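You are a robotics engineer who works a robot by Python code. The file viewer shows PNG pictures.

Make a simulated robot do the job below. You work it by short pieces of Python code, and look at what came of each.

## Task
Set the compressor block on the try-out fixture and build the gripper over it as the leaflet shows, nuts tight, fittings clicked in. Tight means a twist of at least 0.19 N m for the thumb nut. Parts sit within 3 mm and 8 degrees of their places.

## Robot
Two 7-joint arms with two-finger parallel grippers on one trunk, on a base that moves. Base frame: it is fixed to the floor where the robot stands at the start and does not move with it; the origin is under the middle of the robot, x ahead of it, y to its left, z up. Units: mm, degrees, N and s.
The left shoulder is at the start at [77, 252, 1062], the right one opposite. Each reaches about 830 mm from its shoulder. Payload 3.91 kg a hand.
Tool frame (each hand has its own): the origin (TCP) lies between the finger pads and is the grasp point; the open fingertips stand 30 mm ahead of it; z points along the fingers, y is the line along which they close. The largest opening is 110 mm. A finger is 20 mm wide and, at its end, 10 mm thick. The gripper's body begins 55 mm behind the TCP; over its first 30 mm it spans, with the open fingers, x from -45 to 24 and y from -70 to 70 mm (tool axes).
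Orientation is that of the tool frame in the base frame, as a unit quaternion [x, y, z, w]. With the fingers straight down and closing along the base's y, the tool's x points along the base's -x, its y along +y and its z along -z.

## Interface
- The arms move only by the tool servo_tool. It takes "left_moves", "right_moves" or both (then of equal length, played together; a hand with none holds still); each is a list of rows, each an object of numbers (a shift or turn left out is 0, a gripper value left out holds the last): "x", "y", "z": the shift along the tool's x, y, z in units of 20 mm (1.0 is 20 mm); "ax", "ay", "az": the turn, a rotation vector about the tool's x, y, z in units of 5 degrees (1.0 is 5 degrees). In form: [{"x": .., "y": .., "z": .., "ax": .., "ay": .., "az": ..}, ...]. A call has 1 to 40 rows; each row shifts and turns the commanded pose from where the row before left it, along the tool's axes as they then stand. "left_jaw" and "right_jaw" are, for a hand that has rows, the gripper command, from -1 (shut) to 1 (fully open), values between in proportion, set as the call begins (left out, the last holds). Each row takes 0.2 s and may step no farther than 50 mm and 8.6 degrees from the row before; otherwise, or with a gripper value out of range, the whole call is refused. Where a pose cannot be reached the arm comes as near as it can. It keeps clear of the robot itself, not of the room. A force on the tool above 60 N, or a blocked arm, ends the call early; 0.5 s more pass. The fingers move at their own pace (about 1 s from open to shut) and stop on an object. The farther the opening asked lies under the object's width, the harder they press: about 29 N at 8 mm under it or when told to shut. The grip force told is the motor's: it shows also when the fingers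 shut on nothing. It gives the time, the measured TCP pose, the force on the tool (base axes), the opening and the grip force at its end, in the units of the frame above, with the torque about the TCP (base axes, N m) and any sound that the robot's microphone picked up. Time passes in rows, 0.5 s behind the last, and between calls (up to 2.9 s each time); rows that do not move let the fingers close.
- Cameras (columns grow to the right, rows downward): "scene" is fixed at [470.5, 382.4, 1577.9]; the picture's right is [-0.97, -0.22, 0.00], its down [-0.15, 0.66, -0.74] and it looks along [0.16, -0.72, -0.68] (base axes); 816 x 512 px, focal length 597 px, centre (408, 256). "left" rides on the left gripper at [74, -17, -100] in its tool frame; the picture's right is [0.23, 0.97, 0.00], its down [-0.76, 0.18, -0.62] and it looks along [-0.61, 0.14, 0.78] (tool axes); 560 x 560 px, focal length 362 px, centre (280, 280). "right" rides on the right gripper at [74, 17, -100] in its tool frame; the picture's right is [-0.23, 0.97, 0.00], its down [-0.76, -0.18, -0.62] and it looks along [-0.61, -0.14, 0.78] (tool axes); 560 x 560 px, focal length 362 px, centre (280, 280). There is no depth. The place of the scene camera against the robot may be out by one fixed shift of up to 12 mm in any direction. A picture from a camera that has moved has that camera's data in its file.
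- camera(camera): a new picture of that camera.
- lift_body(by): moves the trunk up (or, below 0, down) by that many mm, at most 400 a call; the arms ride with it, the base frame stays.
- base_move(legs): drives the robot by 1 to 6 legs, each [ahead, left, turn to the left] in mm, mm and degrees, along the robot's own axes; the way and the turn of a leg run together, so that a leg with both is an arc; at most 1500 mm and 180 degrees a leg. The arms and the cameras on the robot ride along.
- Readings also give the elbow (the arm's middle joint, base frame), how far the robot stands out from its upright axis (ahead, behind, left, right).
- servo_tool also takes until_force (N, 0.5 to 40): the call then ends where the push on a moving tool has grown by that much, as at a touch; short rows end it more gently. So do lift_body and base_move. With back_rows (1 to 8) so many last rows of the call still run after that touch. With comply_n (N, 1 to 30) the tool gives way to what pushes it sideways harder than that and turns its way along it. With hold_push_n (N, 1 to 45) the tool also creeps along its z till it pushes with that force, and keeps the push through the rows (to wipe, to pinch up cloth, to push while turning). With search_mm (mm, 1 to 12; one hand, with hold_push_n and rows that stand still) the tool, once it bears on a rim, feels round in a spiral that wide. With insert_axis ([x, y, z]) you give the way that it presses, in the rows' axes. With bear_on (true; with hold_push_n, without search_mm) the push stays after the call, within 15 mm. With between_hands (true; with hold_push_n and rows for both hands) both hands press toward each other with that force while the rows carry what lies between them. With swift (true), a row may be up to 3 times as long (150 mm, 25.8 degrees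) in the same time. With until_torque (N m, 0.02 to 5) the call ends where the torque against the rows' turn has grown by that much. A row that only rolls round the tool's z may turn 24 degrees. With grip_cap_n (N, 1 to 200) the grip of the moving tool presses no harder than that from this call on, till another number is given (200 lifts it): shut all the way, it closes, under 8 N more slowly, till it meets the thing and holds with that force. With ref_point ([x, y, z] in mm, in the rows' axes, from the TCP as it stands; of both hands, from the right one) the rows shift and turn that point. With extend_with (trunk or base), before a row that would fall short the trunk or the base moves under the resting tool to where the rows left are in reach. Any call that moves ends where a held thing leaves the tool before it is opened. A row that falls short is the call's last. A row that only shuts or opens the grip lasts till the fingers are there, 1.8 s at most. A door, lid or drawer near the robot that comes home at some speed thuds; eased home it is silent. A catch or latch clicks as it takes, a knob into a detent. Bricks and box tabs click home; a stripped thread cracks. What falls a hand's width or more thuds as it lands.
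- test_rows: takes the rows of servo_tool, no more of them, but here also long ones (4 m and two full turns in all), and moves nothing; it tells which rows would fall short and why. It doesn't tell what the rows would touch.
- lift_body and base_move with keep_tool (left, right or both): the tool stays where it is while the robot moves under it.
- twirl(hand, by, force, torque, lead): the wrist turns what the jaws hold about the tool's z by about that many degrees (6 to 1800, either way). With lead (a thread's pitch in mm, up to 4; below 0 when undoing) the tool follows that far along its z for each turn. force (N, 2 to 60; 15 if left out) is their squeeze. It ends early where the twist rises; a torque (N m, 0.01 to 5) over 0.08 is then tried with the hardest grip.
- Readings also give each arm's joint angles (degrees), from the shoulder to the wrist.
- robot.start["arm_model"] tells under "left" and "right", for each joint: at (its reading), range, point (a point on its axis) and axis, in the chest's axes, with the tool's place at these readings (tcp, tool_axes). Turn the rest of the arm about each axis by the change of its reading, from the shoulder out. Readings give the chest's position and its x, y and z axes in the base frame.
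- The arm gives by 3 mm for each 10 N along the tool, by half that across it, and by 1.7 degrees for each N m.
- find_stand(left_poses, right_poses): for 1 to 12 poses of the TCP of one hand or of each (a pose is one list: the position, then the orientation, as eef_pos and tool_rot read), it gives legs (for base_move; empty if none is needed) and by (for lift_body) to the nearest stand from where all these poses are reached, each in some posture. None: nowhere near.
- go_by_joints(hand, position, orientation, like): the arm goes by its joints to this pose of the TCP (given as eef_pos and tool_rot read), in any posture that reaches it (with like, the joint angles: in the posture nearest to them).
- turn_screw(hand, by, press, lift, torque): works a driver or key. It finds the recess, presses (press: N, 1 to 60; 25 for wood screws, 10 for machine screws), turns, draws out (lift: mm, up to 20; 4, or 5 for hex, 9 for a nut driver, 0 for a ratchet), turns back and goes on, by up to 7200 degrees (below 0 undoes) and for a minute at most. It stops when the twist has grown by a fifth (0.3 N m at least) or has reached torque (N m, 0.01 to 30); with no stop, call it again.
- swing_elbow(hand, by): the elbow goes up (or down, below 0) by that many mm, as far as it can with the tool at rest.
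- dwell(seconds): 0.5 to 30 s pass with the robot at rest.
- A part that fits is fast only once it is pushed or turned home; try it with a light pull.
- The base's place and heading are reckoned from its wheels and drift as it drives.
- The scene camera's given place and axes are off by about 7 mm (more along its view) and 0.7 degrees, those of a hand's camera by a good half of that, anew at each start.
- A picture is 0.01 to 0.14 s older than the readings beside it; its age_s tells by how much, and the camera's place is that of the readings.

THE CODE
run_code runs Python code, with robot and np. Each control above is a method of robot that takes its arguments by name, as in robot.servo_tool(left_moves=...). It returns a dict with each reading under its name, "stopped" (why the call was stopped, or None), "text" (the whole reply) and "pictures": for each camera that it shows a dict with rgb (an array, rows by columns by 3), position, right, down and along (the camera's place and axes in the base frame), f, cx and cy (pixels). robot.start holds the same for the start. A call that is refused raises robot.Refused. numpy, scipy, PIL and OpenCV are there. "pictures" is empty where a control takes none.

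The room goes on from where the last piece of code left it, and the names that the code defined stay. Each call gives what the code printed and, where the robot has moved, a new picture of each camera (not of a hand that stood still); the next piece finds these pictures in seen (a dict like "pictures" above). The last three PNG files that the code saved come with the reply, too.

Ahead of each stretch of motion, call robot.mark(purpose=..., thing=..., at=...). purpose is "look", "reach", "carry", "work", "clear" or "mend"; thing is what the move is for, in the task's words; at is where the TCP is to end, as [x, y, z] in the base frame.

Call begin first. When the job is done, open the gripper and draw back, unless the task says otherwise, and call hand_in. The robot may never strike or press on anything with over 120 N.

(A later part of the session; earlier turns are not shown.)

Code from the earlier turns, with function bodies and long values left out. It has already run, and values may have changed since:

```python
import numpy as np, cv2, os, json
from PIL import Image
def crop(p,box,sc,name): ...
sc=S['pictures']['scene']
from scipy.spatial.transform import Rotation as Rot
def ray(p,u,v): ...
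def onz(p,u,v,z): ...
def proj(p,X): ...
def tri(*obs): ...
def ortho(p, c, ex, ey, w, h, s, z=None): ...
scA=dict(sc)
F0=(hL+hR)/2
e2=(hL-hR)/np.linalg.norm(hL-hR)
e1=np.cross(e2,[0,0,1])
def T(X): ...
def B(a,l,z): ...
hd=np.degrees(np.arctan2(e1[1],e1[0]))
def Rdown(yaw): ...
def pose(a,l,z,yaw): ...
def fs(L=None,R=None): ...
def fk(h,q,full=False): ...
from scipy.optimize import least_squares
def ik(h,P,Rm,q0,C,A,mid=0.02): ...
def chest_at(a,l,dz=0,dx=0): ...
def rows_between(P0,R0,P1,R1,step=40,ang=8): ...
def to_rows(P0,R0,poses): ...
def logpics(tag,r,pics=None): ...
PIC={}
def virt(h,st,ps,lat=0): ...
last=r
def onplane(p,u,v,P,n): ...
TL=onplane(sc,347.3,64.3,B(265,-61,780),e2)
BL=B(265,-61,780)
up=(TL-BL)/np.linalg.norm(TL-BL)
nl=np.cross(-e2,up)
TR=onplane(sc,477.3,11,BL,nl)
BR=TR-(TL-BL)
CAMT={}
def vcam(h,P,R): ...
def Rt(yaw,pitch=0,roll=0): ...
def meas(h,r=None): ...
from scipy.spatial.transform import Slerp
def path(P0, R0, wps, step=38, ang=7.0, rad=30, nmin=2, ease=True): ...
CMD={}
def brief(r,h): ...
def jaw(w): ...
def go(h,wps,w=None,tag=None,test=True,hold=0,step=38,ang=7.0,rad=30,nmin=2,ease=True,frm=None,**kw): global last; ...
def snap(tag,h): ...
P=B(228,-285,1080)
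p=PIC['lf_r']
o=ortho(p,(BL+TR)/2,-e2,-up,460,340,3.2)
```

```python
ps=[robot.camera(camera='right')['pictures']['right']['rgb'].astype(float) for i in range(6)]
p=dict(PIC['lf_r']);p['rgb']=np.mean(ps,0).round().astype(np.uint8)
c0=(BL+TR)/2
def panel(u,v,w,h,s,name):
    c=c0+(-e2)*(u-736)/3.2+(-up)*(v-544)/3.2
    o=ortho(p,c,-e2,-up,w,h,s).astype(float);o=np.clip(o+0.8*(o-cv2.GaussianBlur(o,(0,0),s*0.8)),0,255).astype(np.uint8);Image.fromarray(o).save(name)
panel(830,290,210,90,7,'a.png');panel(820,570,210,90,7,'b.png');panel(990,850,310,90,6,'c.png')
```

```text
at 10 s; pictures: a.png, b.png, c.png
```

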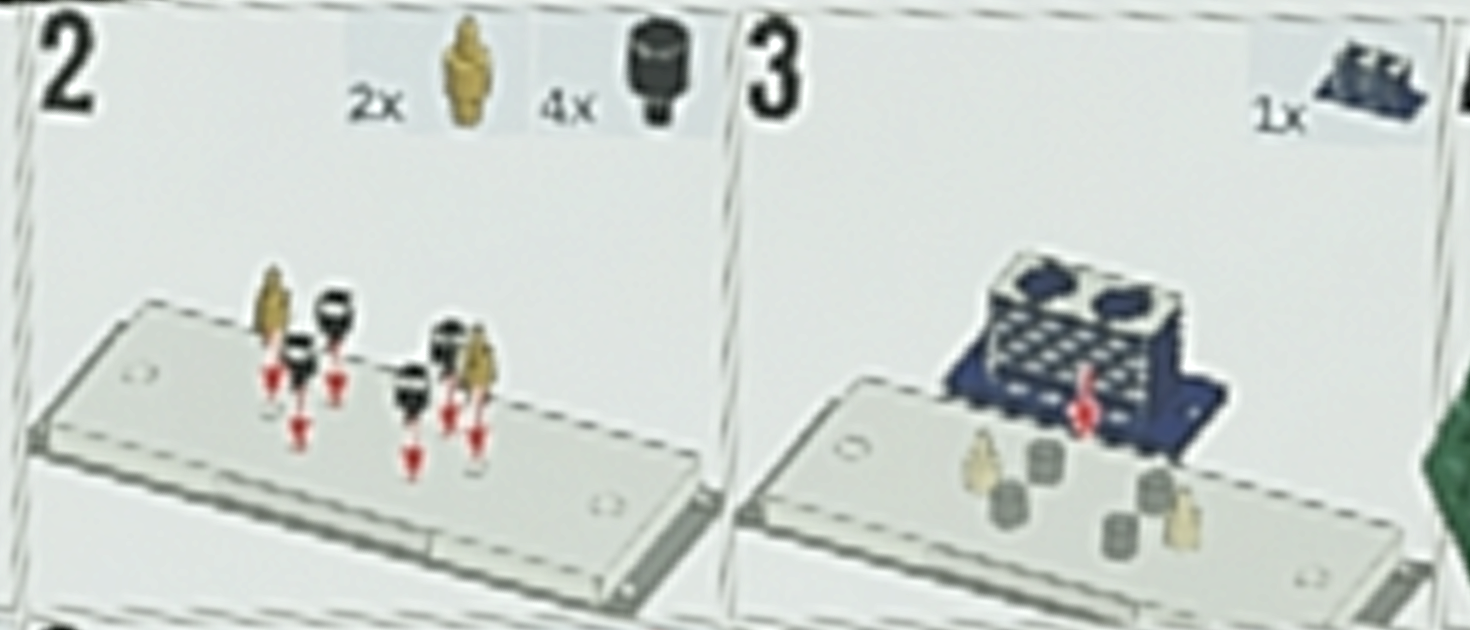

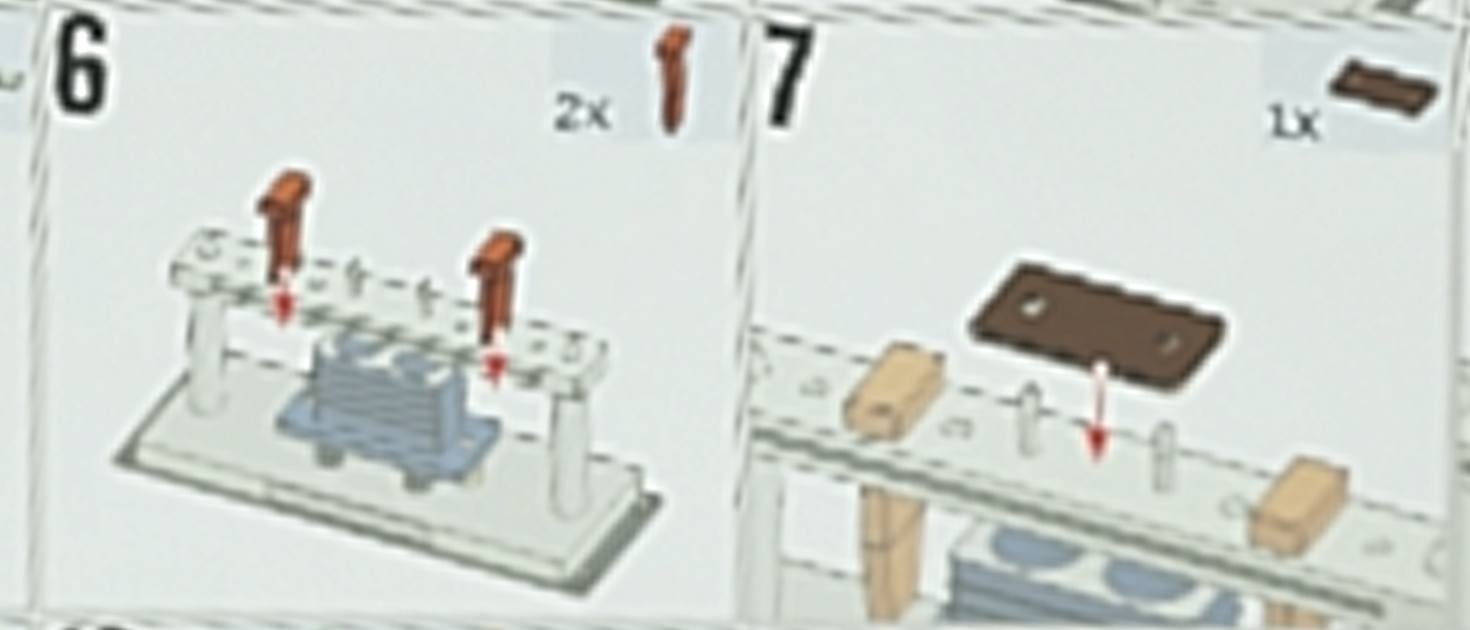

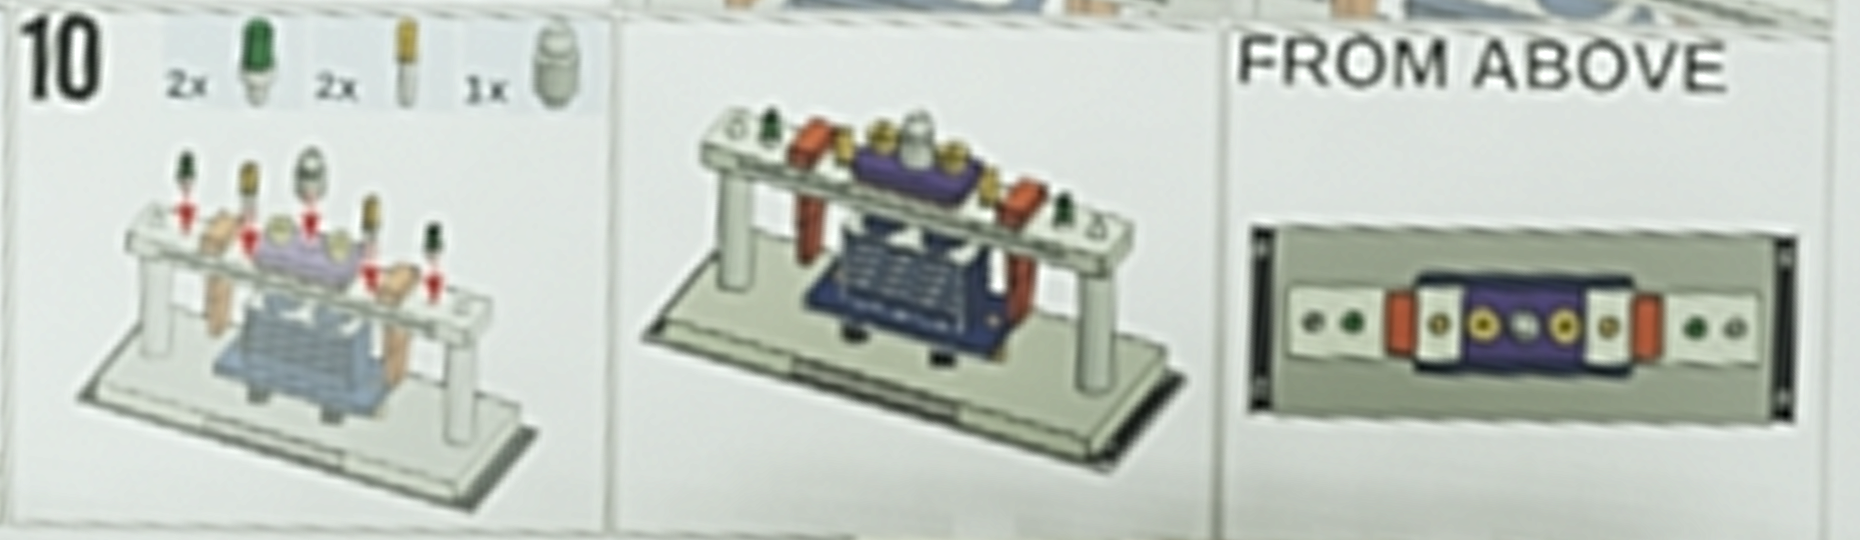

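```python
from scipy.ndimage import map_coordinates
def samp(p,X):
    q=proj(p,X);im=p.get('fl')
    if im is None: im=p['fl']=p['rgb'].astype(np.float32)
    return np.stack([map_coordinates(im[...,k],[q[...,1]-.5,q[...,0]-.5],order=3 if False else 1,mode='nearest') for k in range(3)],-1)
def cfit(p,u,v,z,r,arc=None,win=0.5,fixr=False,its=3):
    c=onz(p,u,v,z);pxmm=np.linalg.norm(c-p['position'])/p['f']
    th=np.linspace(0,2*np.pi,60,endpoint=False) if arc is None else np.radians(np.linspace(arc[0],arc[1],40))
    D=np.cos(th)[:,None]*e1+np.sin(th)[:,None]*e2
    for it in range(its):
        wv=max(r*win/(1+it*0.5),1.6*pxmm)
        rr=np.linspace(max(r-wv,0.1),r+wv,41)
        dlt=0.6*pxmm
        g=np.linalg.norm(samp(p,c+(rr+dlt)[None,:,None]*D[:,None])-samp(p,c+(rr-dlt)[None,:,None]*D[:,None]),axis=-1)
        mx=g.max(1,keepdims=True);k=g.argmax(1)
        w=np.clip(g-0.6*mx,0,None)*(np.abs(rr[None]-rr[k][:,None])<1.5*pxmm)
        re=(w*rr).sum(1)/(w.sum(1)+1e-9);pts=re[:,None]*D[:,:2]
        wt=np.clip(mx[:,0]/np.median(mx),0,1)
        s=least_squares(lambda x:wt*(np.linalg.norm(pts-x[:2],axis=1)-(r if fixr else x[2])),[0,0,r],loss='cauchy',f_scale=0.3*pxmm)
        E=c+np.c_[pts,np.zeros(len(pts))]
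        c=c+np.r_[s.x[:2],0]
        if not fixr:r=s.x[2]
    return dict(uv=proj(p,c),c=c,r=r,rms=np.median(np.abs(s.fun))/pxmm,E=E)
def sheet(fits,name,cols=8,px=160):
    tiles=[]
    for lab,p,f in fits:
        s=px/(f['r']*4.0);o=ortho(p,f['c'],-e2,-e1,px/s+1e-6,px/s+1e-6,s).copy();o=cv2.resize(o,(px,px))
        for X in f['E'][::2]:
            d=X-f['c'];cv2.circle(o,(int(px/2-d@e2*s),int(px/2-d@e1*s)),1,(255,0,0),-1)
        cv2.circle(o,(px//2,px//2),int(round(f['r']*s)),(0,255,255),1)
        cv2.putText(o,'%s r%.1f'%(lab,f['r']),(2,12),0,0.42,(255,0,255));tiles.append(o)
    while len(tiles)%cols: tiles.append(np.zeros((px,px,3),np.uint8))
    Image.fromarray(np.vstack([np.hstack(tiles[i:i+cols]) for i in range(0,len(tiles),cols)])).save(name)
PIC['s0_s']['rgb']=scA['rgb']
ZR=dict(hL=(804,8.5),hR=(804,8.5),h1=(804,5),h3=(804,5),h4=(804,5),h6=(804,5),h2=(804,6),h5=(804,6),bL3=(812,6.5),bL2=(812,4.5),bL1=(812,5.5),bR1=(812,5.5),bR2=(812,4.5),bR3=(812,6.5),
 gL=(788,4),gR=(788,4),mL=(798,4),mC=(798,7),mR=(798,4),nL=(800,4),nR=(800,4),k1=(870,18),k2=(870,18),kh=(790,5))
guess={'s0_s':dict(hL=(414,304.2),hR=(526.6,220.5),h1=(449.8,262.4),h2=(449.4,277.8),h3=(471.8,276.5),h4=(477,243),h5=(498,241.6),h6=(498.8,256),bL3=(339.3,246.3),bL2=(351.4,238.8),bL1=(377,223.3),bR1=(422.5,195.4),bR2=(444,182.2),bR3=(453.4,176.6),gL=(525.2,185.8),gR=(541,174),mL=(564,155.8),mC=(572.3,151),mR=(580.2,146.2),nL=(300.3,340),nR=(619,208.8),k1=(268,192),k2=(290.5,198.6),kh=(313.4,231.7)),
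's0_r':dict(hR=(176.5,291),h5=(252,311),h6=(284,302),h4=(270,331),h3=(344,318),gR=(26,297.5),nR=(9,152.5)),
's1_r':dict(hR=(196.5,234.5),h5=(257.5,252.5),h6=(283.5,244.5),h4=(272,272),h3=(333,259.5),h2=(344,278),h1=(319,285),hL=(395.5,293),bR3=(173,330.7),bR2=(190.5,335),gR=(72,242.5),nR=(72.5,114.5)),
's2_r':dict(hR=(521,140),gR=(376,224),mR=(271,243),mC=(293,241),mL=(313,238),nR=(372,70.5)),
's2_l':dict(hL=(274,32),h1=(146,29),bL3=(240,212),bL2=(217,208),bL1=(164,199),bR1=(53,173),nL=(413,151),kh=(223,259),k2=(223,310))}
OBS={};fits=[]
for t,g in guess.items():
    for n,(u,v) in g.items():
        f=cfit(PIC[t],u,v,*ZR[n]);OBS[(t,n)]=f['uv'];fits.append((t+n,PIC[t],f))
sheet(fits,'a.png',cols=10,px=140)
crop(PIC['s2_l'],(60,150,560,350),3,'b.png');crop(PIC['lf_r'],(60,150,560,350),3,'c.png')
```

```text
at 10 s; pictures: a.png, b.png, c.png
```

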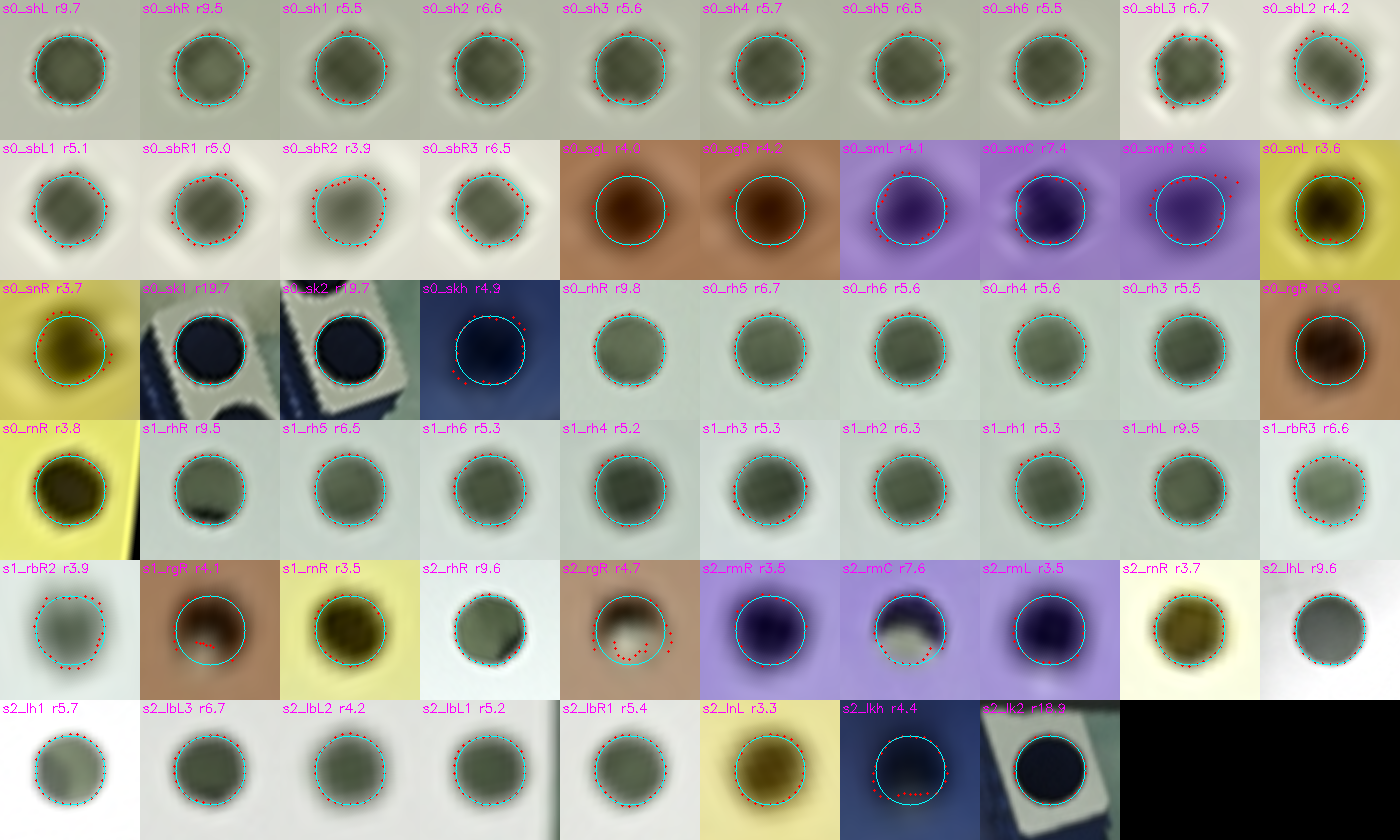

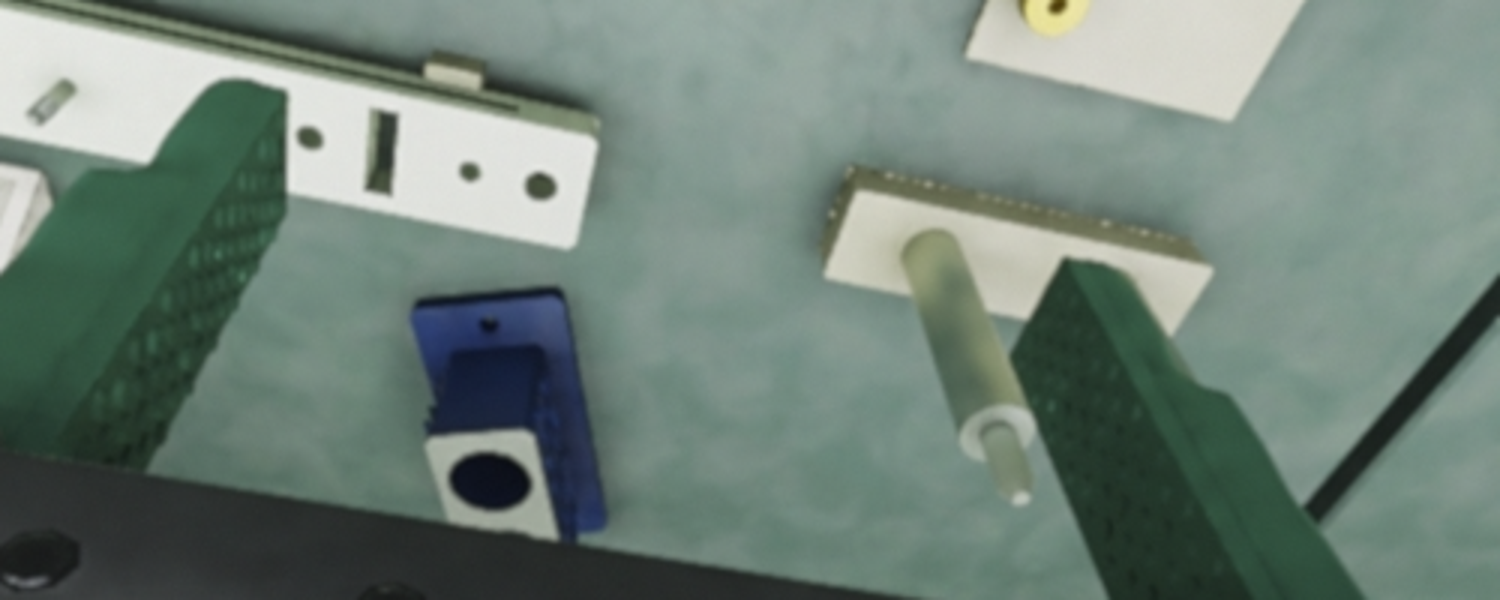

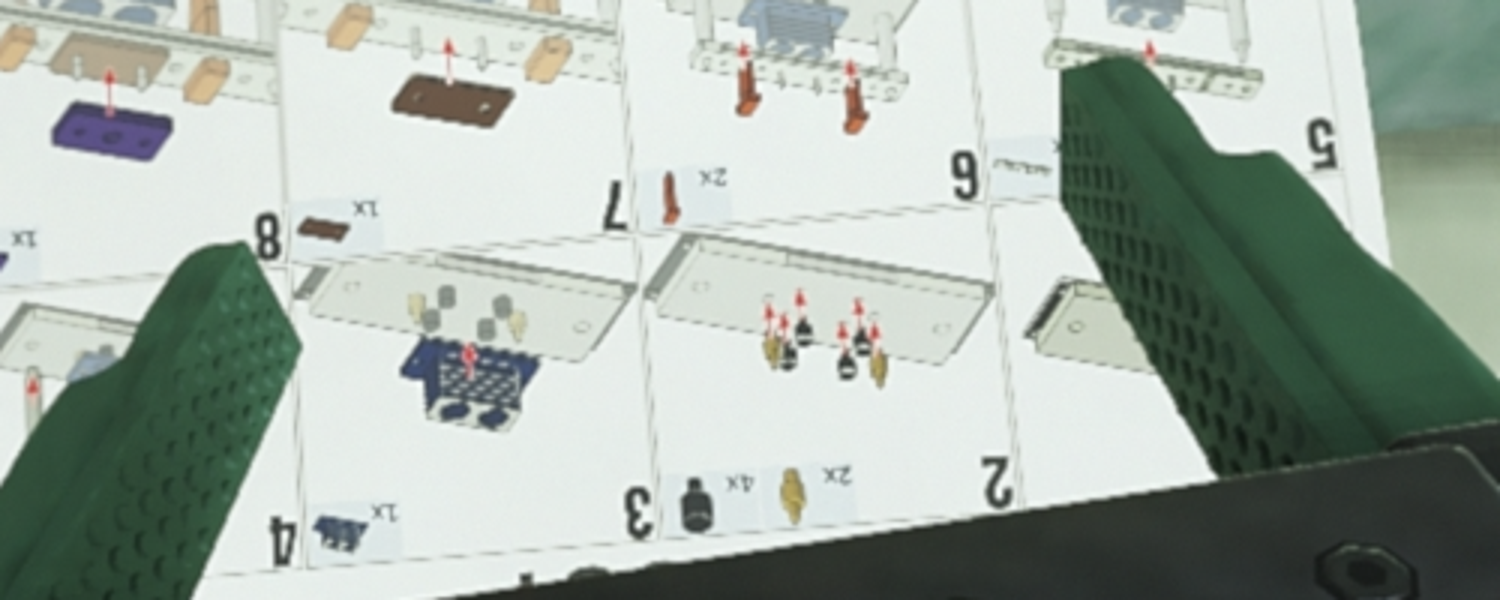

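```python
def nomcam(h):
    s=1 if h=='right' else -1
    al=np.array([-0.6081,-0.1406*s,0.7814]);rt=np.array([-0.228*s,0.9737,0]);al/=np.linalg.norm(al);rt-=al*(rt@al);rt/=np.linalg.norm(rt)
    return np.array([74,17*s,-100.]),Rot.from_matrix(np.c_[rt,np.cross(al,rt),al])
def mkcam(P,R,f=361.7,cx=280,cy=280):
    M=R.as_matrix();return dict(position=P,right=M[:,0],down=M[:,1],along=M[:,2],f=f,cx=cx,cy=cy)
def camR(p): return Rot.from_matrix(np.c_[p['right'],p['down'],p['along']])
TIPS={'left':[((1,-1),(155.7,180.7)),((-1,-1),(155.7,220.7)),((1,1),(415.3,236.3)),((-1,1),(397,269))],
      'right':[((1,-1),(141.7,230.3)),((-1,-1),(160.3,265.7)),((1,1),(413.7,173.3)),((-1,1),(413.7,215.7))]}
for h in TIPS:
    c=mkcam(*nomcam(h))
    for (sx,sy),uv in TIPS[h]: print(h,sx,sy,proj(c,[10*sx,55*sy,30]),uv,onz(c,*uv,30))
def toolpose(p):
    # fuse the TCP reading and the camera reading (their noise is independent)
    t,Rc=nomcam(p['cam']);R1=Rot.from_quat(p['quat']);R2=camR(p)*Rc.inv()
    R=R1*Rot.from_rotvec((R1.inv()*R2).as_rotvec()/2);P2=p['position']-R.apply(t)
    return (p['tcp']+P2)/2,R
for t in PIC:
    p=PIC[t]
    if p['cam']!='scene':
        P,R=toolpose(p);print(t,P-p['tcp'],(Rot.from_quat(p['quat']).inv()*R).as_rotvec(degrees=True))
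```

```text
left 1 -1 [142.56 175.05] (155.7, 180.7) [  8.85 -50.18  30.  ]
left -1 -1 [142.76 221.08] (155.7, 220.7) [ -8.62 -49.87  30.  ]
left 1 1 [413.94 232.89] (415.3, 236.3) [ 8.6 56.3 30. ]
left -1 1 [393.85 270.22] (397, 269) [-9.04 56.09 30.  ]
right 1 -1 [146.06 232.89] (141.7, 230.3) [ 11.56 -56.19  30.  ]
right -1 -1 [166.15 270.22] (160.3, 265.7) [ -7.06 -56.48  30.  ]
right 1 1 [417.44 175.05] (413.7, 173.3) [11.01 53.64 30.  ]
right -1 1 [417.24 221.08] (413.7, 215.7) [-7.15 53.6  30.  ]
s0_r [0.17 0.11 0.46] [-0.01 -0.03 -0.01]
s0_l [ 0.47 -0.03  0.63] [-0.03 -0.03 -0.07]
s1_r [-0.49  0.05 -0.26] [-0.06 -0.01  0.01]
s1_l [ 1.39 -0.57 -0.83] [-0.12  0.02  0.03]
s2_r [ 0.09 -0.51  0.69] [-0.01  0.02  0.11]
s2_l [ 0.19 -1.12  0.12] [ 0.05  0.07 -0.04]
lf_r [ 0.8  -1.23  0.34] [ 0.04  0.02 -0.07]
at 10 s; pictures: none, as the robot has not moved
```

```python
for t in PIC: PIC[t]['stand']=0 if t[:2] in('s0','s1') else 1
STAND=1
GROUP={n:'fix' for n in ('hL','hR','h1','h2','h3','h4','h5','h6')};GROUP.update({n:'beam' for n in ('bL3','bL2','bL1','bR1','bR2','bR3')});GROUP.update(gL='g',gR='g',mL='m',mC='m',mR='m',k1='k',k2='k')
for k in [('s2_r','gR'),('s1_r','gR'),('s2_l','kh')]: OBS.pop(k,None)
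OBS[('s2_l','kh')]=np.array([223,258.3])
SIG={}
LM={};PAR={}
def rv2m(v): return cv2.Rodrigues(np.radians(np.asarray(v,float)))[0]
def standM(par,s):
    d=par.get('st%d'%s,np.zeros(3));Rz=rv2m([0,0,d[2]]);c=F0*[1,1,0]
    return Rz,c-Rz@c+np.r_[d[:2],0]
def handcam(par,h):
    t,Rc=NOM[h];d=par['cam'+h];return t+d[:3],rv2m(d[3:])@Rc
NOM={h:(nomcam(h)[0],nomcam(h)[1].as_matrix()) for h in('left','right')}
def campose(par,t):
    p=PIC[t]
    if p['cam']=='scene':
        d=par['scene'];return SC0[0]+d[:3],rv2m(d[3:])@SC0[1]
    if 'TP' not in p: P,R=toolpose(p);p['TP']=(P,R.as_matrix())
    P,R=p['TP'];d=par.get('p'+t,np.zeros(6));Rz,tz=standM(par,p['stand'])
    P=Rz@(P+d[:3])+tz;R=Rz@rv2m(d[3:])@R;ct,cR=handcam(par,p['cam'])
    return P+R@ct,R@cR
SC0=(np.array(sc['position']),camR(sc).as_matrix())
def pj(C,R,X,f,cx,cy):
    x=(X-C)@R;return np.stack([cx+f*x[...,0]/x[...,2],cy+f*x[...,1]/x[...,2]],-1)
EXTRA=[]
def BA(verbose=True):
    tags=sorted({t for t,n in OBS});names=sorted({n for t,n in OBS})
    pri={'scene':[12,12,12,.7,.7,.7],'camleft':[4,4,4,.4,.4,.4],'camright':[4,4,4,.4,.4,.4],'tip':[1,.4]}
    for s in {PIC[t]['stand'] for t in tags}:
        if s!=1: pri['st%d'%s]=[20,20,2]
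    for t in tags:
        if PIC[t]['cam']!='scene': pri['p'+t]=[.5,.5,.5,.07,.07,.07]
    for k in pri: PAR.setdefault(k,np.zeros(len(pri[k])))
    for n in names:
        if n not in LM:
            t=[t for t,m in OBS if m==n][-1];LM[n]=onz(cam(t),*OBS[(t,n)],ZR[n][0])
    keys=list(pri);x0=np.concatenate([PAR[k] for k in keys]+[LM[n] for n in names]);pv=np.concatenate([pri[k] for k in keys])
    idx={n:i for i,n in enumerate(names)};ob={t:[n for tt,n in OBS if tt==t] for t in tags}
    uv={t:np.array([OBS[(t,n)] for n in ob[t]]) for t in tags};sg={t:np.array([SIG.get((t,n),SIG.get(n,0.25)) for n in ob[t]])[:,None] for t in tags};ii={t:[idx[n] for n in ob[t]] for t in tags}
    grp={}
    for n in names:
        if n in GROUP: grp.setdefault(GROUP[n],[]).append(idx[n])
    z0=np.array([ZR[n][0] for n in names])
    def unpack(x):
        par=dict(PAR);i=0
        for k in keys: par[k]=x[i:i+len(pri[k])];i+=len(pri[k])
        return par,x[i:].reshape(-1,3)
    def f(x,det=False):
        par,L=unpack(x);res=[];D={}
        for t in tags:
            p=PIC[t];e=pj(*campose(par,t),L[ii[t]],p['f'],p['cx'],p['cy'])-uv[t];res.append((e/sg[t]).ravel());D[t]=e
        for h in TIPS:
            X=np.array([[sx*(9+par['tip'][0]),55*sy,30+par['tip'][1]] for (sx,sy),_ in TIPS[h]])
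            e=pj(*handcam(par,h),X,361.7,280,280)-np.array([u for _,u in TIPS[h]]);res.append(e.ravel()/0.7);D[h]=e
        res.append(x[:len(pv)]/pv)
        for g in grp.values(): res.append((L[g,2]-L[g,2].mean())/0.05)
        res.append((L[:,2]-z0)/30)
        for fn in EXTRA: res.append(np.atleast_1d(fn(par,{n:L[i] for n,i in idx.items()})))
        return D if det else np.concatenate(res)
    s=least_squares(f,x0,loss='soft_l1',f_scale=2,x_scale='jac',max_nfev=40)
    par,L=unpack(s.x);PAR.update(par)
    for n in names: LM[n]=L[idx[n]].copy()
    cov=np.linalg.pinv(s.jac.T@s.jac);sd=np.sqrt(np.diag(cov));spar,sL=unpack(sd)
    global LSD;LSD={n:sL[idx[n]] for n in names}
    D=f(s.x,True)
    if verbose:
        print('cost',round(s.cost,1),'n',len(s.fun)-len(s.x))
        for k in keys:
            if k[0]!='p':print(k,PAR[k],'sd',spar[k])
        print({t:(round(float(np.sqrt((e**2).mean())),2)) for t,e in D.items()})
        print('bad',[(t,n,D[t][i].round(1).tolist()) for t in tags for i,n in enumerate(ob[t]) if np.abs(D[t][i]/sg[t][i]).max()>3])
def cam(t):
    p=PIC[t]
    for k,n in (('scene',6),('camleft',6),('camright',6)): PAR.setdefault(k,np.zeros(n))
    C,R=campose(PAR,t);q=dict(p);q.update(position=C,right=R[:,0],down=R[:,1],along=R[:,2]);return q
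BA()
for n in LM: print(n,T(LM[n]),LSD[n])
```

```text
cost 9.2 n 101
scene [16.45 -5.28 -0.6  -0.29 -0.11 -1.36] sd [2.59 2.83 4.13 0.19 0.16 0.13]
camleft [ 2.41 -4.02 -4.59 -0.02  0.08 -0.14] sd [0.66 0.73 0.63 0.22 0.25 0.14]
camright [-1.99  2.32  0.27  0.42 -0.05 -0.09] sd [0.44 0.39 0.59 0.11 0.17 0.12]
tip [0.14 0.04] sd [0.12 0.4 ]
st0 [-7.43 -7.15 -0.82] sd [1.06 1.13 0.18]
{'s0_r': 0.04, 's0_s': 0.05, 's1_r': 0.04, 's2_l': 0.02, 's2_r': 0.04, 'left': 0.27, 'right': 0.31}
bad []
bL1 [206.85  50.7  817.75] [1.62 1.44 1.79]
bL2 [208.38 118.83 817.75] [1.75 1.39 1.79]
bL3 [209.05 149.95 817.75] [1.82 1.39 1.79]
bR1 [203.96 -81.62 817.75] [1.49 1.67 1.79]
bR2 [ 202.72 -149.81  817.75] [1.52 1.38 1.79]
bR3 [ 201.99 -180.94  817.75] [1.49 1.4  1.79]
gL [  84.35 -293.31  791.5 ] [1.3  2.12 2.04]
gR [  85.39 -357.21  791.5 ] [1.31 1.86 2.04]
h1 [ 32.68  28.34 806.15] [1.31 1.11 1.37]
h2 [  6.26  60.71 806.16] [1.3  1.19 1.37]
h3 [-21.59  29.32 806.16] [1.22 1.14 1.36]
h4 [ 30.84 -52.05 806.15] [1.22 1.12 1.37]
h5 [  3.07 -83.48 806.16] [1.13 1.11 1.36]
h6 [-23.28 -50.8  806.16] [1.12 1.1  1.36]
hL [  8.18 154.09 806.16] [1.36 1.21 1.37]
hR [   1.21 -176.72  806.16] [1.06 1.12 1.36]
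k1 [404.32 166.42 857.45] [2.68 2.26 2.27]
k2 [352.79 149.26 857.45] [2.5  1.78 2.26]
kh [309.88 135.06 787.19] [2.33 1.94 2.37]
mC [  81.57 -481.97  797.62] [1.3  1.42 1.88]
mL [  84.55 -450.15  797.62] [1.31 1.36 1.88]
mR [  78.91 -513.8   797.62] [1.29 1.49 1.88]
nL [ 90.68 343.22 805.08] [1.84 1.73 1.5 ]
nR [-116.69 -344.79  805.05] [0.99 1.02 1.34]
at 10 s; pictures: none, as the robot has not moved
```

```python
def setframe():
    global F0,e1,e2,hd
    F0=(LM['hL']+LM['hR'])/2;d=(LM['hL']-LM['hR'])*[1,1,0];e2=d/np.linalg.norm(d);e1=np.cross(e2,[0,0,1]);hd=np.degrees(np.arctan2(e1[1],e1[0]))
setframe();BA();setframe();print(F0,hd)
for n in LM: print(n,T(LM[n]))
c=cam('s0_s');fits=[]
for n,(u,v) in dict(t1=(311,457),t2=(345.5,428),t3=(377,402),t4=(406.5,378)).items():
    f=cfit(c,u,v,824,10,win=0.3);fits.append((n,c,f));print(n,T(f['c']),f['r'])
sheet(fits,'a.png',cols=4)
P=B(-115,300,915)
robot.mark(purpose="reach",thing="rest button",at=list(P))
go('left',[(P,Rt(0))],w=44,tag='a1')
```

```text
cost 9.2 n 101
scene [16.45 -5.28 -0.6  -0.29 -0.11 -1.36] sd [2.59 2.83 4.13 0.19 0.16 0.13]
camleft [ 2.41 -4.02 -4.59 -0.02  0.08 -0.14] sd [0.66 0.73 0.63 0.22 0.25 0.14]
camright [-1.99  2.32  0.27  0.42 -0.05 -0.09] sd [0.44 0.39 0.59 0.11 0.17 0.12]
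tip [0.14 0.04] sd [0.12 0.4 ]
st0 [-7.6  -7.12 -0.82] sd [1.05 1.13 0.18]
{'s0_r': 0.04, 's0_s': 0.05, 's1_r': 0.04, 's2_l': 0.02, 's2_r': 0.04, 'left': 0.27, 'right': 0.31}
bad []
[ 531.34 -471.01  806.16] -33.2074091247755
bL1 [200.8   66.26 817.75]
bL2 [200.9  134.41 817.75]
bL3 [200.92 165.54 817.75]
bR1 [200.7  -66.09 817.75]
bR2 [ 200.9  -134.3   817.75]
bR3 [ 200.83 -165.43  817.75]
gL [  85.57 -280.25  791.5 ]
gR [  87.96 -344.11  791.5 ]
h1 [ 27.15  40.23 806.15]
h2 [  0.05  72.04 806.16]
h3 [-27.14  40.07 806.16]
h4 [ 27.   -40.18 806.15]
h5 [ -0.11 -72.18 806.16]
h6 [-27.13 -40.07 806.16]
hL [  0.   165.44 806.16]
hR [  -0.   -165.44  806.16]
k1 [395.79 186.11 857.45]
k2 [344.64 167.87 857.45]
kh [302.04 152.77 787.19]
mC [  86.76 -468.93  797.62]
mL [  89.08 -437.05  797.62]
mR [  84.78 -500.81  797.62]
nL [ 78.5  356.27 805.08]
nR [-114.34 -335.96  805.06]
t1 [-110.2   481.36  824.  ] 11.425813816999765
t2 [-110.42  419.09  824.  ] 11.405411144341748
t3 [-111.18  357.45  824.  ] 11.92504476358042
t4 [-110.74  294.97  824.  ] 11.532899000379054
left t 12.1 T [-117.    299.19  914.1 ] rot [-0.18 -0.19 -0.07] F [-0.7, 0.6, -0.3] M [0.0, -0.02, 0.01] w 44.2 g 0.0 q [90, 75, -90, 141, -109, 82, -113] stop: None ["left joints allow a turn about the tool's z of: [60.0, -280.0]"]
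   rows 10 err [ 2.01 -0.81  0.89] [-0.18 -0.19 -0.07]
at 12 s; pictures: scene, left, a.png
```

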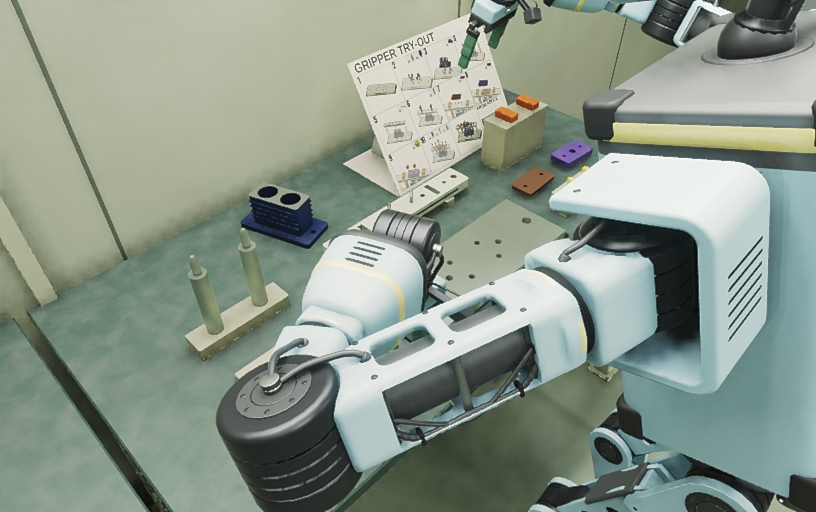

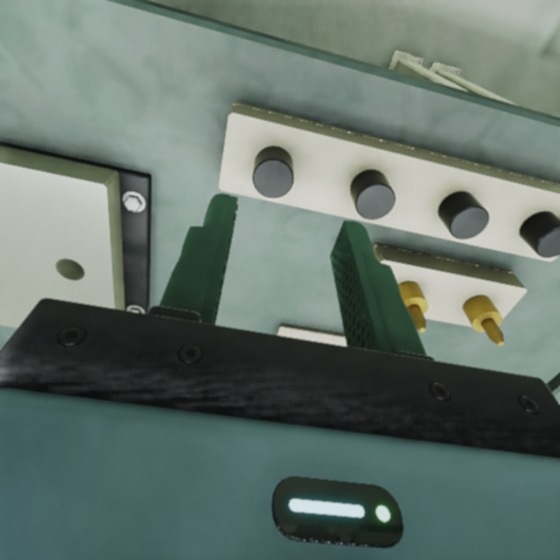

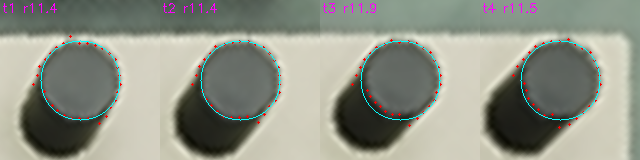

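```python
def samp2(p,q):
    im=p.get('fl')
    if im is None: im=p['fl']=p['rgb'].astype(np.float32)
    return np.stack([map_coordinates(im[...,k],[q[...,1]-.5,q[...,0]-.5],order=1,mode='nearest') for k in range(3)],-1)
def circ(c,r,a0=0,a1=360,n=30,ax=None):
    ex,ey=ax or (e1,e2);th=np.radians(np.linspace(a0,a1,n,endpoint=(a1-a0)<360))
    return c+r*(np.cos(th)[:,None]*ex+np.sin(th)[:,None]*ey),-np.sin(th)[:,None]*ex+np.cos(th)[:,None]*ey
def line(a,b,n=8,m=0.12):
    t=np.linspace(m,1-m,n)[:,None];d=(b-a)/np.linalg.norm(b-a);return a+(b-a)*t,np.tile(d,(n,1))
def cyl(p,top,r,h,parts='tsb',up=np.array([0,0,1.]),r2=None):
    # edges of a cylinder hanging down h from top: t top rim, n near half of top, f far half, s sides, b near bottom arc
    r2=r2 or r;d=p['position']-top;d=d-up*(d@up);D=np.linalg.norm(d);ex=d/D;ey=np.cross(up,ex);a=np.degrees(np.arccos(min(r/D,1)));out=[];bot=top-up*h
    if 't' in parts: out.append(circ(top,r,ax=(ex,ey)))
    if 'n' in parts: out.append(circ(top,r,-a,a,15,ax=(ex,ey)))
    if 'f' in parts: out.append(circ(top,r,a,360-a,15,ax=(ex,ey)))
    if 'b' in parts: out.append(circ(bot,r2,-a,a,15,ax=(ex,ey)))
    for s,k in ((1,'l'),(-1,'r')):
        if 's' in parts or k in parts:
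            o=np.cos(np.radians(a))*ex+s*np.sin(np.radians(a))*ey;out.append(line(top+r*o,bot+r2*o))
    return out
def efit(cams,model,x0,sig=None,wins=(3,2,1.5,1.2),mask=None,draw=None,zoom=6):
    # model(x,i,cam) -> list of (points,tangents)
    x=np.array(x0,float);x00=x.copy();sig=np.array(sig if sig is not None else [1e3]*len(x),float)
    def pts(x,i):
        m=model(x,i,cams[i]);return np.vstack([a for a,b in m]),np.vstack([b for a,b in m])
    for win in wins:
        tg=[]
        for i,p in enumerate(cams):
            X,Tn=pts(x,i);q=proj(p,X);t=proj(p,X+0.1*Tn)-q;t/=np.linalg.norm(t,axis=1,keepdims=True);n=np.c_[-t[:,1],t[:,0]]
            s=np.linspace(-win-1,win+1,41);Q=q[:,None]+s[None,:,None]*n[:,None]
            g=sum(samp2(p,Q+0.6*n[:,None]+k*t[:,None])-samp2(p,Q-0.6*n[:,None]+k*t[:,None]) for k in(-.7,0,.7))/3;g=np.linalg.norm(g,axis=-1)
            k=(g*(np.abs(s)<=win)).argmax(1);mx=g[np.arange(len(k)),k][:,None]
            w=np.clip(g-0.6*mx,0,None)*(np.abs(s[None]-s[k][:,None])<1.3);se=(w*s).sum(1)/(w.sum(1)+1e-9)
            wt=np.clip((mx[:,0]-3)/15,0,1)*((q>2).all(1)&(q[:,0]<p['rgb'].shape[1]-2)&(q[:,1]<p['rgb'].shape[0]-2))
            if mask: wt=wt*mask(i,p,q)
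            tg.append((q+se[:,None]*n,n,wt))
        def f(x): return np.concatenate([((proj(cams[i],pts(x,i)[0])-e)*n).sum(1)*w/0.3 for i,(e,n,w) in enumerate(tg)]+[(x-x00)/sig])
        s=least_squares(f,x,loss='cauchy',f_scale=1.5);x=s.x
    sd=np.sqrt(np.diag(np.linalg.pinv(s.jac.T@s.jac)))
    if draw is not None:
        for i,p in enumerate(cams): draw.append(overlay(p,pts(x,i)[0],tg[i][0][tg[i][2]>0.2]))
    return x,sd
def overlay(p,X,E=None,size=330,m=8):
    q=proj(p,X);c=(q.max(0)+q.min(0))/2;hw=(q.max(0)-q.min(0)).max()/2+m;z=size/(2*hw)
    M=np.array([[z,0,size/2-z*(c[0]-.5)-.5],[0,z,size/2-z*(c[1]-.5)-.5]]);o=cv2.warpAffine(p['rgb'],M,(size,size),flags=cv2.INTER_CUBIC)
    if E is not None:
        for a in (E-c)*z+size/2: cv2.circle(o,(int(a[0]),int(a[1])),2,(255,0,0),-1)
    for a in (q-c)*z+size/2: cv2.circle(o,(int(a[0]),int(a[1])),1,(0,255,255),-1)
    return o
def tiles(L,name,cols=4):
    L=list(L);cols=min(cols,len(L))
    while len(L)%cols:L.append(np.zeros_like(L[0]))
    Image.fromarray(np.vstack([np.hstack(L[i:i+cols]) for i in range(0,len(L),cols)])).save(name)
def addobs(t,names,show=None):
    c=cam(t)
    for n in names:
        f=cfit(c,*proj(c,LM[n]),LM[n][2],ZR[n][1]);OBS[(t,n)]=f['uv']
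        if show is not None: show.append((t+n,c,f))
PIC['a1_l']['stand']=1
ZR.update(hL=(806,9.6),hR=(806,9.6),h1=(806,5.5),h3=(806,5.5),h4=(806,5.5),h6=(806,5.5),h2=(806,6.5),h5=(806,6.5))
c=cam('a1_l');print(proj(c,LM['hL']));addobs('a1_l',['hL']);BA();setframe()
cs=[cam('a1_l'),cam('s0_s')];dr=[];BT={}
for n,l,uv in (('t4',295,(273,179)),('t3',357.3,(375,201)),('t2',419.3,(470,222)),('t1',481.4,(548,241))):
    X,_=tri((cs[0],*uv),(cs[1],*dict(t1=(311,457),t2=(345.5,428),t3=(377,402),t4=(406.5,378))[n]))
    x,sd=efit(cs,lambda x,i,p:cyl(p,B(*x[:3]),x[3],x[4]),list(T(X))+[11,20],draw=dr);print(n,x,sd);BT[n]=x
tiles(dr,'a.png')
crop(PIC['a1_l'],(360,230,540,360),6,'b.png')
```

```text
[ 72.27 271.21]
cost 10.1 n 103
scene [15.58 -6.6  -1.38 -0.29 -0.05 -1.31] sd [2.5  2.12 3.96 0.18 0.15 0.13]
camleft [ 1.99 -3.88 -4.86  0.06  0.25 -0.19] sd [0.6  0.67 0.61 0.19 0.22 0.13]
camright [-2.11  2.29  0.2   0.42  0.01 -0.11] sd [0.4  0.39 0.58 0.11 0.16 0.12]
tip [0.13 0.04] sd [0.12 0.4 ]
st0 [-8.07 -7.25 -0.8 ] sd [0.99 0.97 0.18]
{'a1_l': 0.04, 's0_r': 0.04, 's0_s': 0.06, 's1_r': 0.04, 's2_l': 0.03, 's2_r': 0.04, 'left': 0.29, 'right': 0.34}
bad []
t4 [-109.48  293.84  823.43   11.58   21.57] [0.1  0.04 0.26 0.05 0.33]
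t3 [-109.48  355.94  823.39   11.52   21.67] [0.07 0.06 0.21 0.05 0.29]
t2 [-109.4   418.13  822.93   11.47   21.35] [0.05 0.07 0.15 0.04 0.21]
t1 [-109.32  480.48  823.36   11.45   21.97] [0.05 0.07 0.15 0.04 0.17]
at 12 s; pictures: a.png, b.png
```

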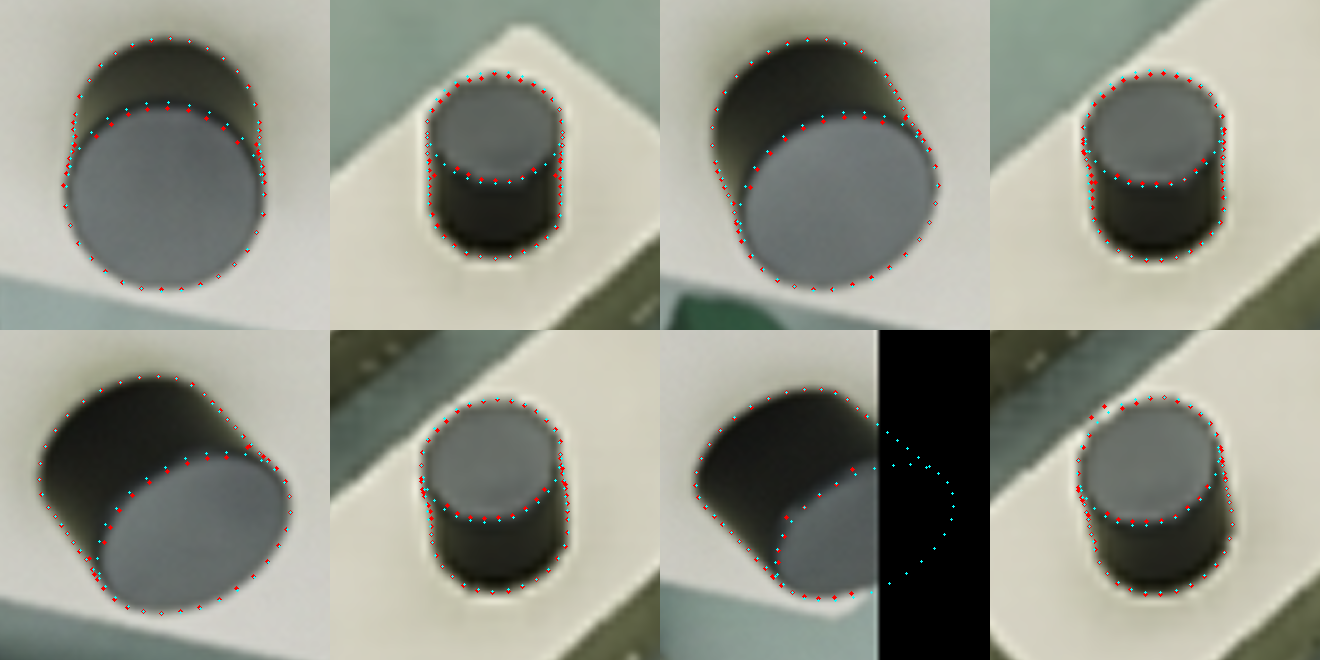

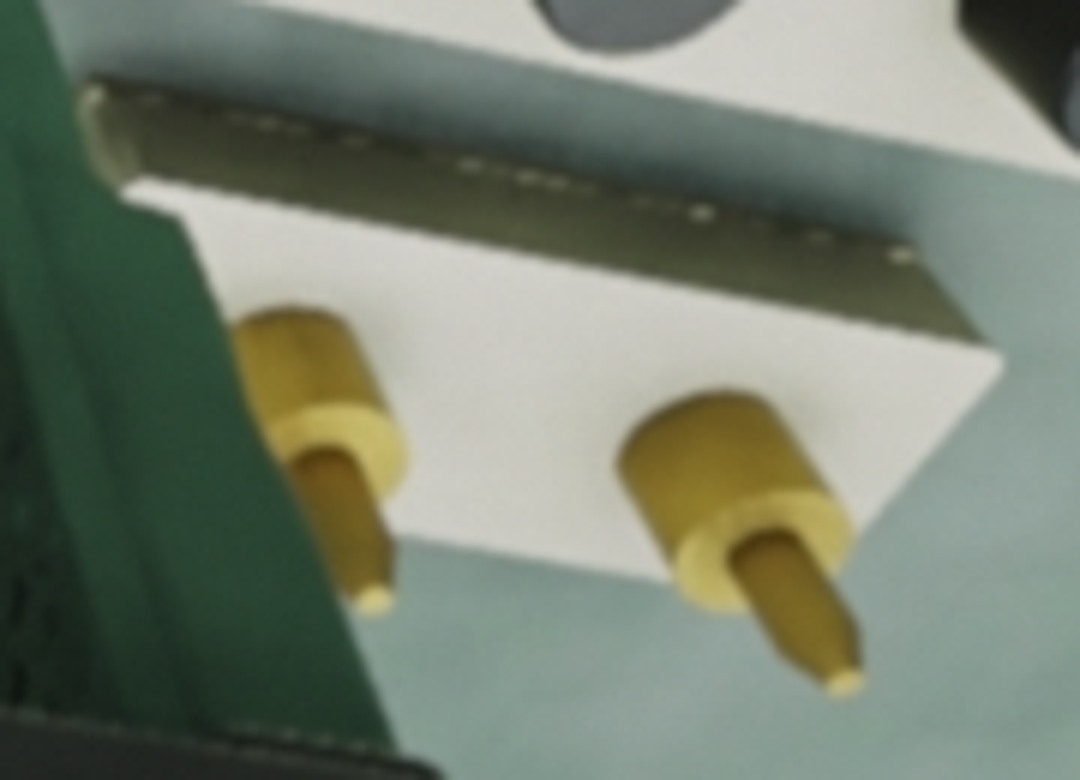

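```python
CUR={}
def snap(tag,h):
    r=robot.camera(camera=h);p=dict(r['pictures'][h]);p['tcp']=np.array(last[h+'_eef_pos']);p['quat']=np.array(last[h+'_tool_rot']);p['cam']=h;p['base']=last['robot x, y, heading'];p['w']=last[h+'_width'];p['stand']=STAND
    PIC[tag+'_'+h[0]]=p;CUR[h]=tag+'_'+h[0];return p
def tool(t,par=None):
    p=PIC[t];par=par or PAR
    if 'TP' not in p: P,R=toolpose(p);p['TP']=(P,R.as_matrix())
    P,R=p['TP'];d=par.get('p'+t,np.zeros(6));Rz,tz=standM(par,p['stand'])
    return Rz@(P+d[:3])+tz,Rot.from_matrix(Rz@rv2m(d[3:])@R)
NS=[0]
def after(h,r,tag=None):
    global last
    last=r;NS[0]+=1;snap(tag or 'n%d'%NS[0],h)
    P,R=tool(CUR[h]);e=(Rdown(0).inv()*R).as_rotvec(degrees=True)
    snd=[l for l in r['text'].split('\n') if not l.startswith(('t:','left_','right_','trunk tr','robot x','stands','chest','left joints','right joints'))]
    print(CUR[h],'t',r['t'],'T',T(P),'rot',e,'F',r[h+'_contact_force'],'M',r[h+'_ft_torque'],'w',r[h+'_width'],'g',r[h+'_grip_force'],'q',np.round(r[h+'_joint angles']).astype(int).tolist(),'stop:',r['stopped'],snd)
def now(h): return tool(CUR[h])
def go(h,wps,w=None,tag=None,test=True,hold=0,pre=0,step=38,ang=7.0,rad=30,nmin=2,ease=True,frm=None,**kw):
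    P0,R0=frm or now(h)
    poses=path(P0,R0,wps,step,ang,rad,nmin,ease);rows=[dict(x=0)]*pre+to_rows(P0,R0,poses)+[dict(x=0)]*hold
    if test:
        t=robot.test_rows(**{h+'_moves':rows[:40]})['text']
        if 'every row is in reach' not in t: raise RuntimeError(t)
    a={h+'_moves':rows}
    if w is not None:a[h+'_jaw']=jaw(w)
    r=robot.servo_tool(**a,**kw);CMD[h]=poses[-1]
    after(h,r,tag);P,R=now(h);print('   rows',len(rows),'err(bench)',T(P)-T(poses[-1][0]),(poses[-1][1].inv()*R).as_rotvec(degrees=True))
    return r
def grip(h,w,tag=None,n=1,**kw):
    r=robot.servo_tool(**{h+'_moves':[dict(x=0)]*n,h+'_jaw':jaw(w)},**kw);after(h,r,tag);return r
CUR['left']='a1_l';CUR['right']='lf_r'
print(T(now('left')[0]))
go('left',[(B(-109.5,293.8,870),Rt(0)),(B(-109.5,293.8,836),Rt(0))],step=25,rad=12)
c=cam(CUR['left']);dr=[]
x,sd=efit([c],lambda x,i,p:cyl(p,B(*x[:3]),11.5,21.7),BT['t4'][:3],sig=[5,5,.5],draw=dr,wins=(5,3,2,1.5));print(x,sd)
P,R=now('left');print('in tool',R.inv().apply(B(*x)-P));tiles(dr,'a.png')
```

```text
[-115.01  299.44  914.86]
n1_l t 13.3 T [-107.73  292.82  836.42] rot [0.13 0.25 0.04] F [1.3, 0.1, 3.2] M [0.02, -0.13, -0.02] w 44.2 g 0.1 q [80, 69, -95, 132, -120, 74, -112] stop: None []
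   rows 5 err(bench) [ 1.77 -0.98  0.42] [0.13 0.25 0.04]
[-110.43  294.27  824.47] [0.2  0.07 0.29]
in tool [ 2.65  1.48 11.96]
at 13 s; pictures: scene, left, a.png
```

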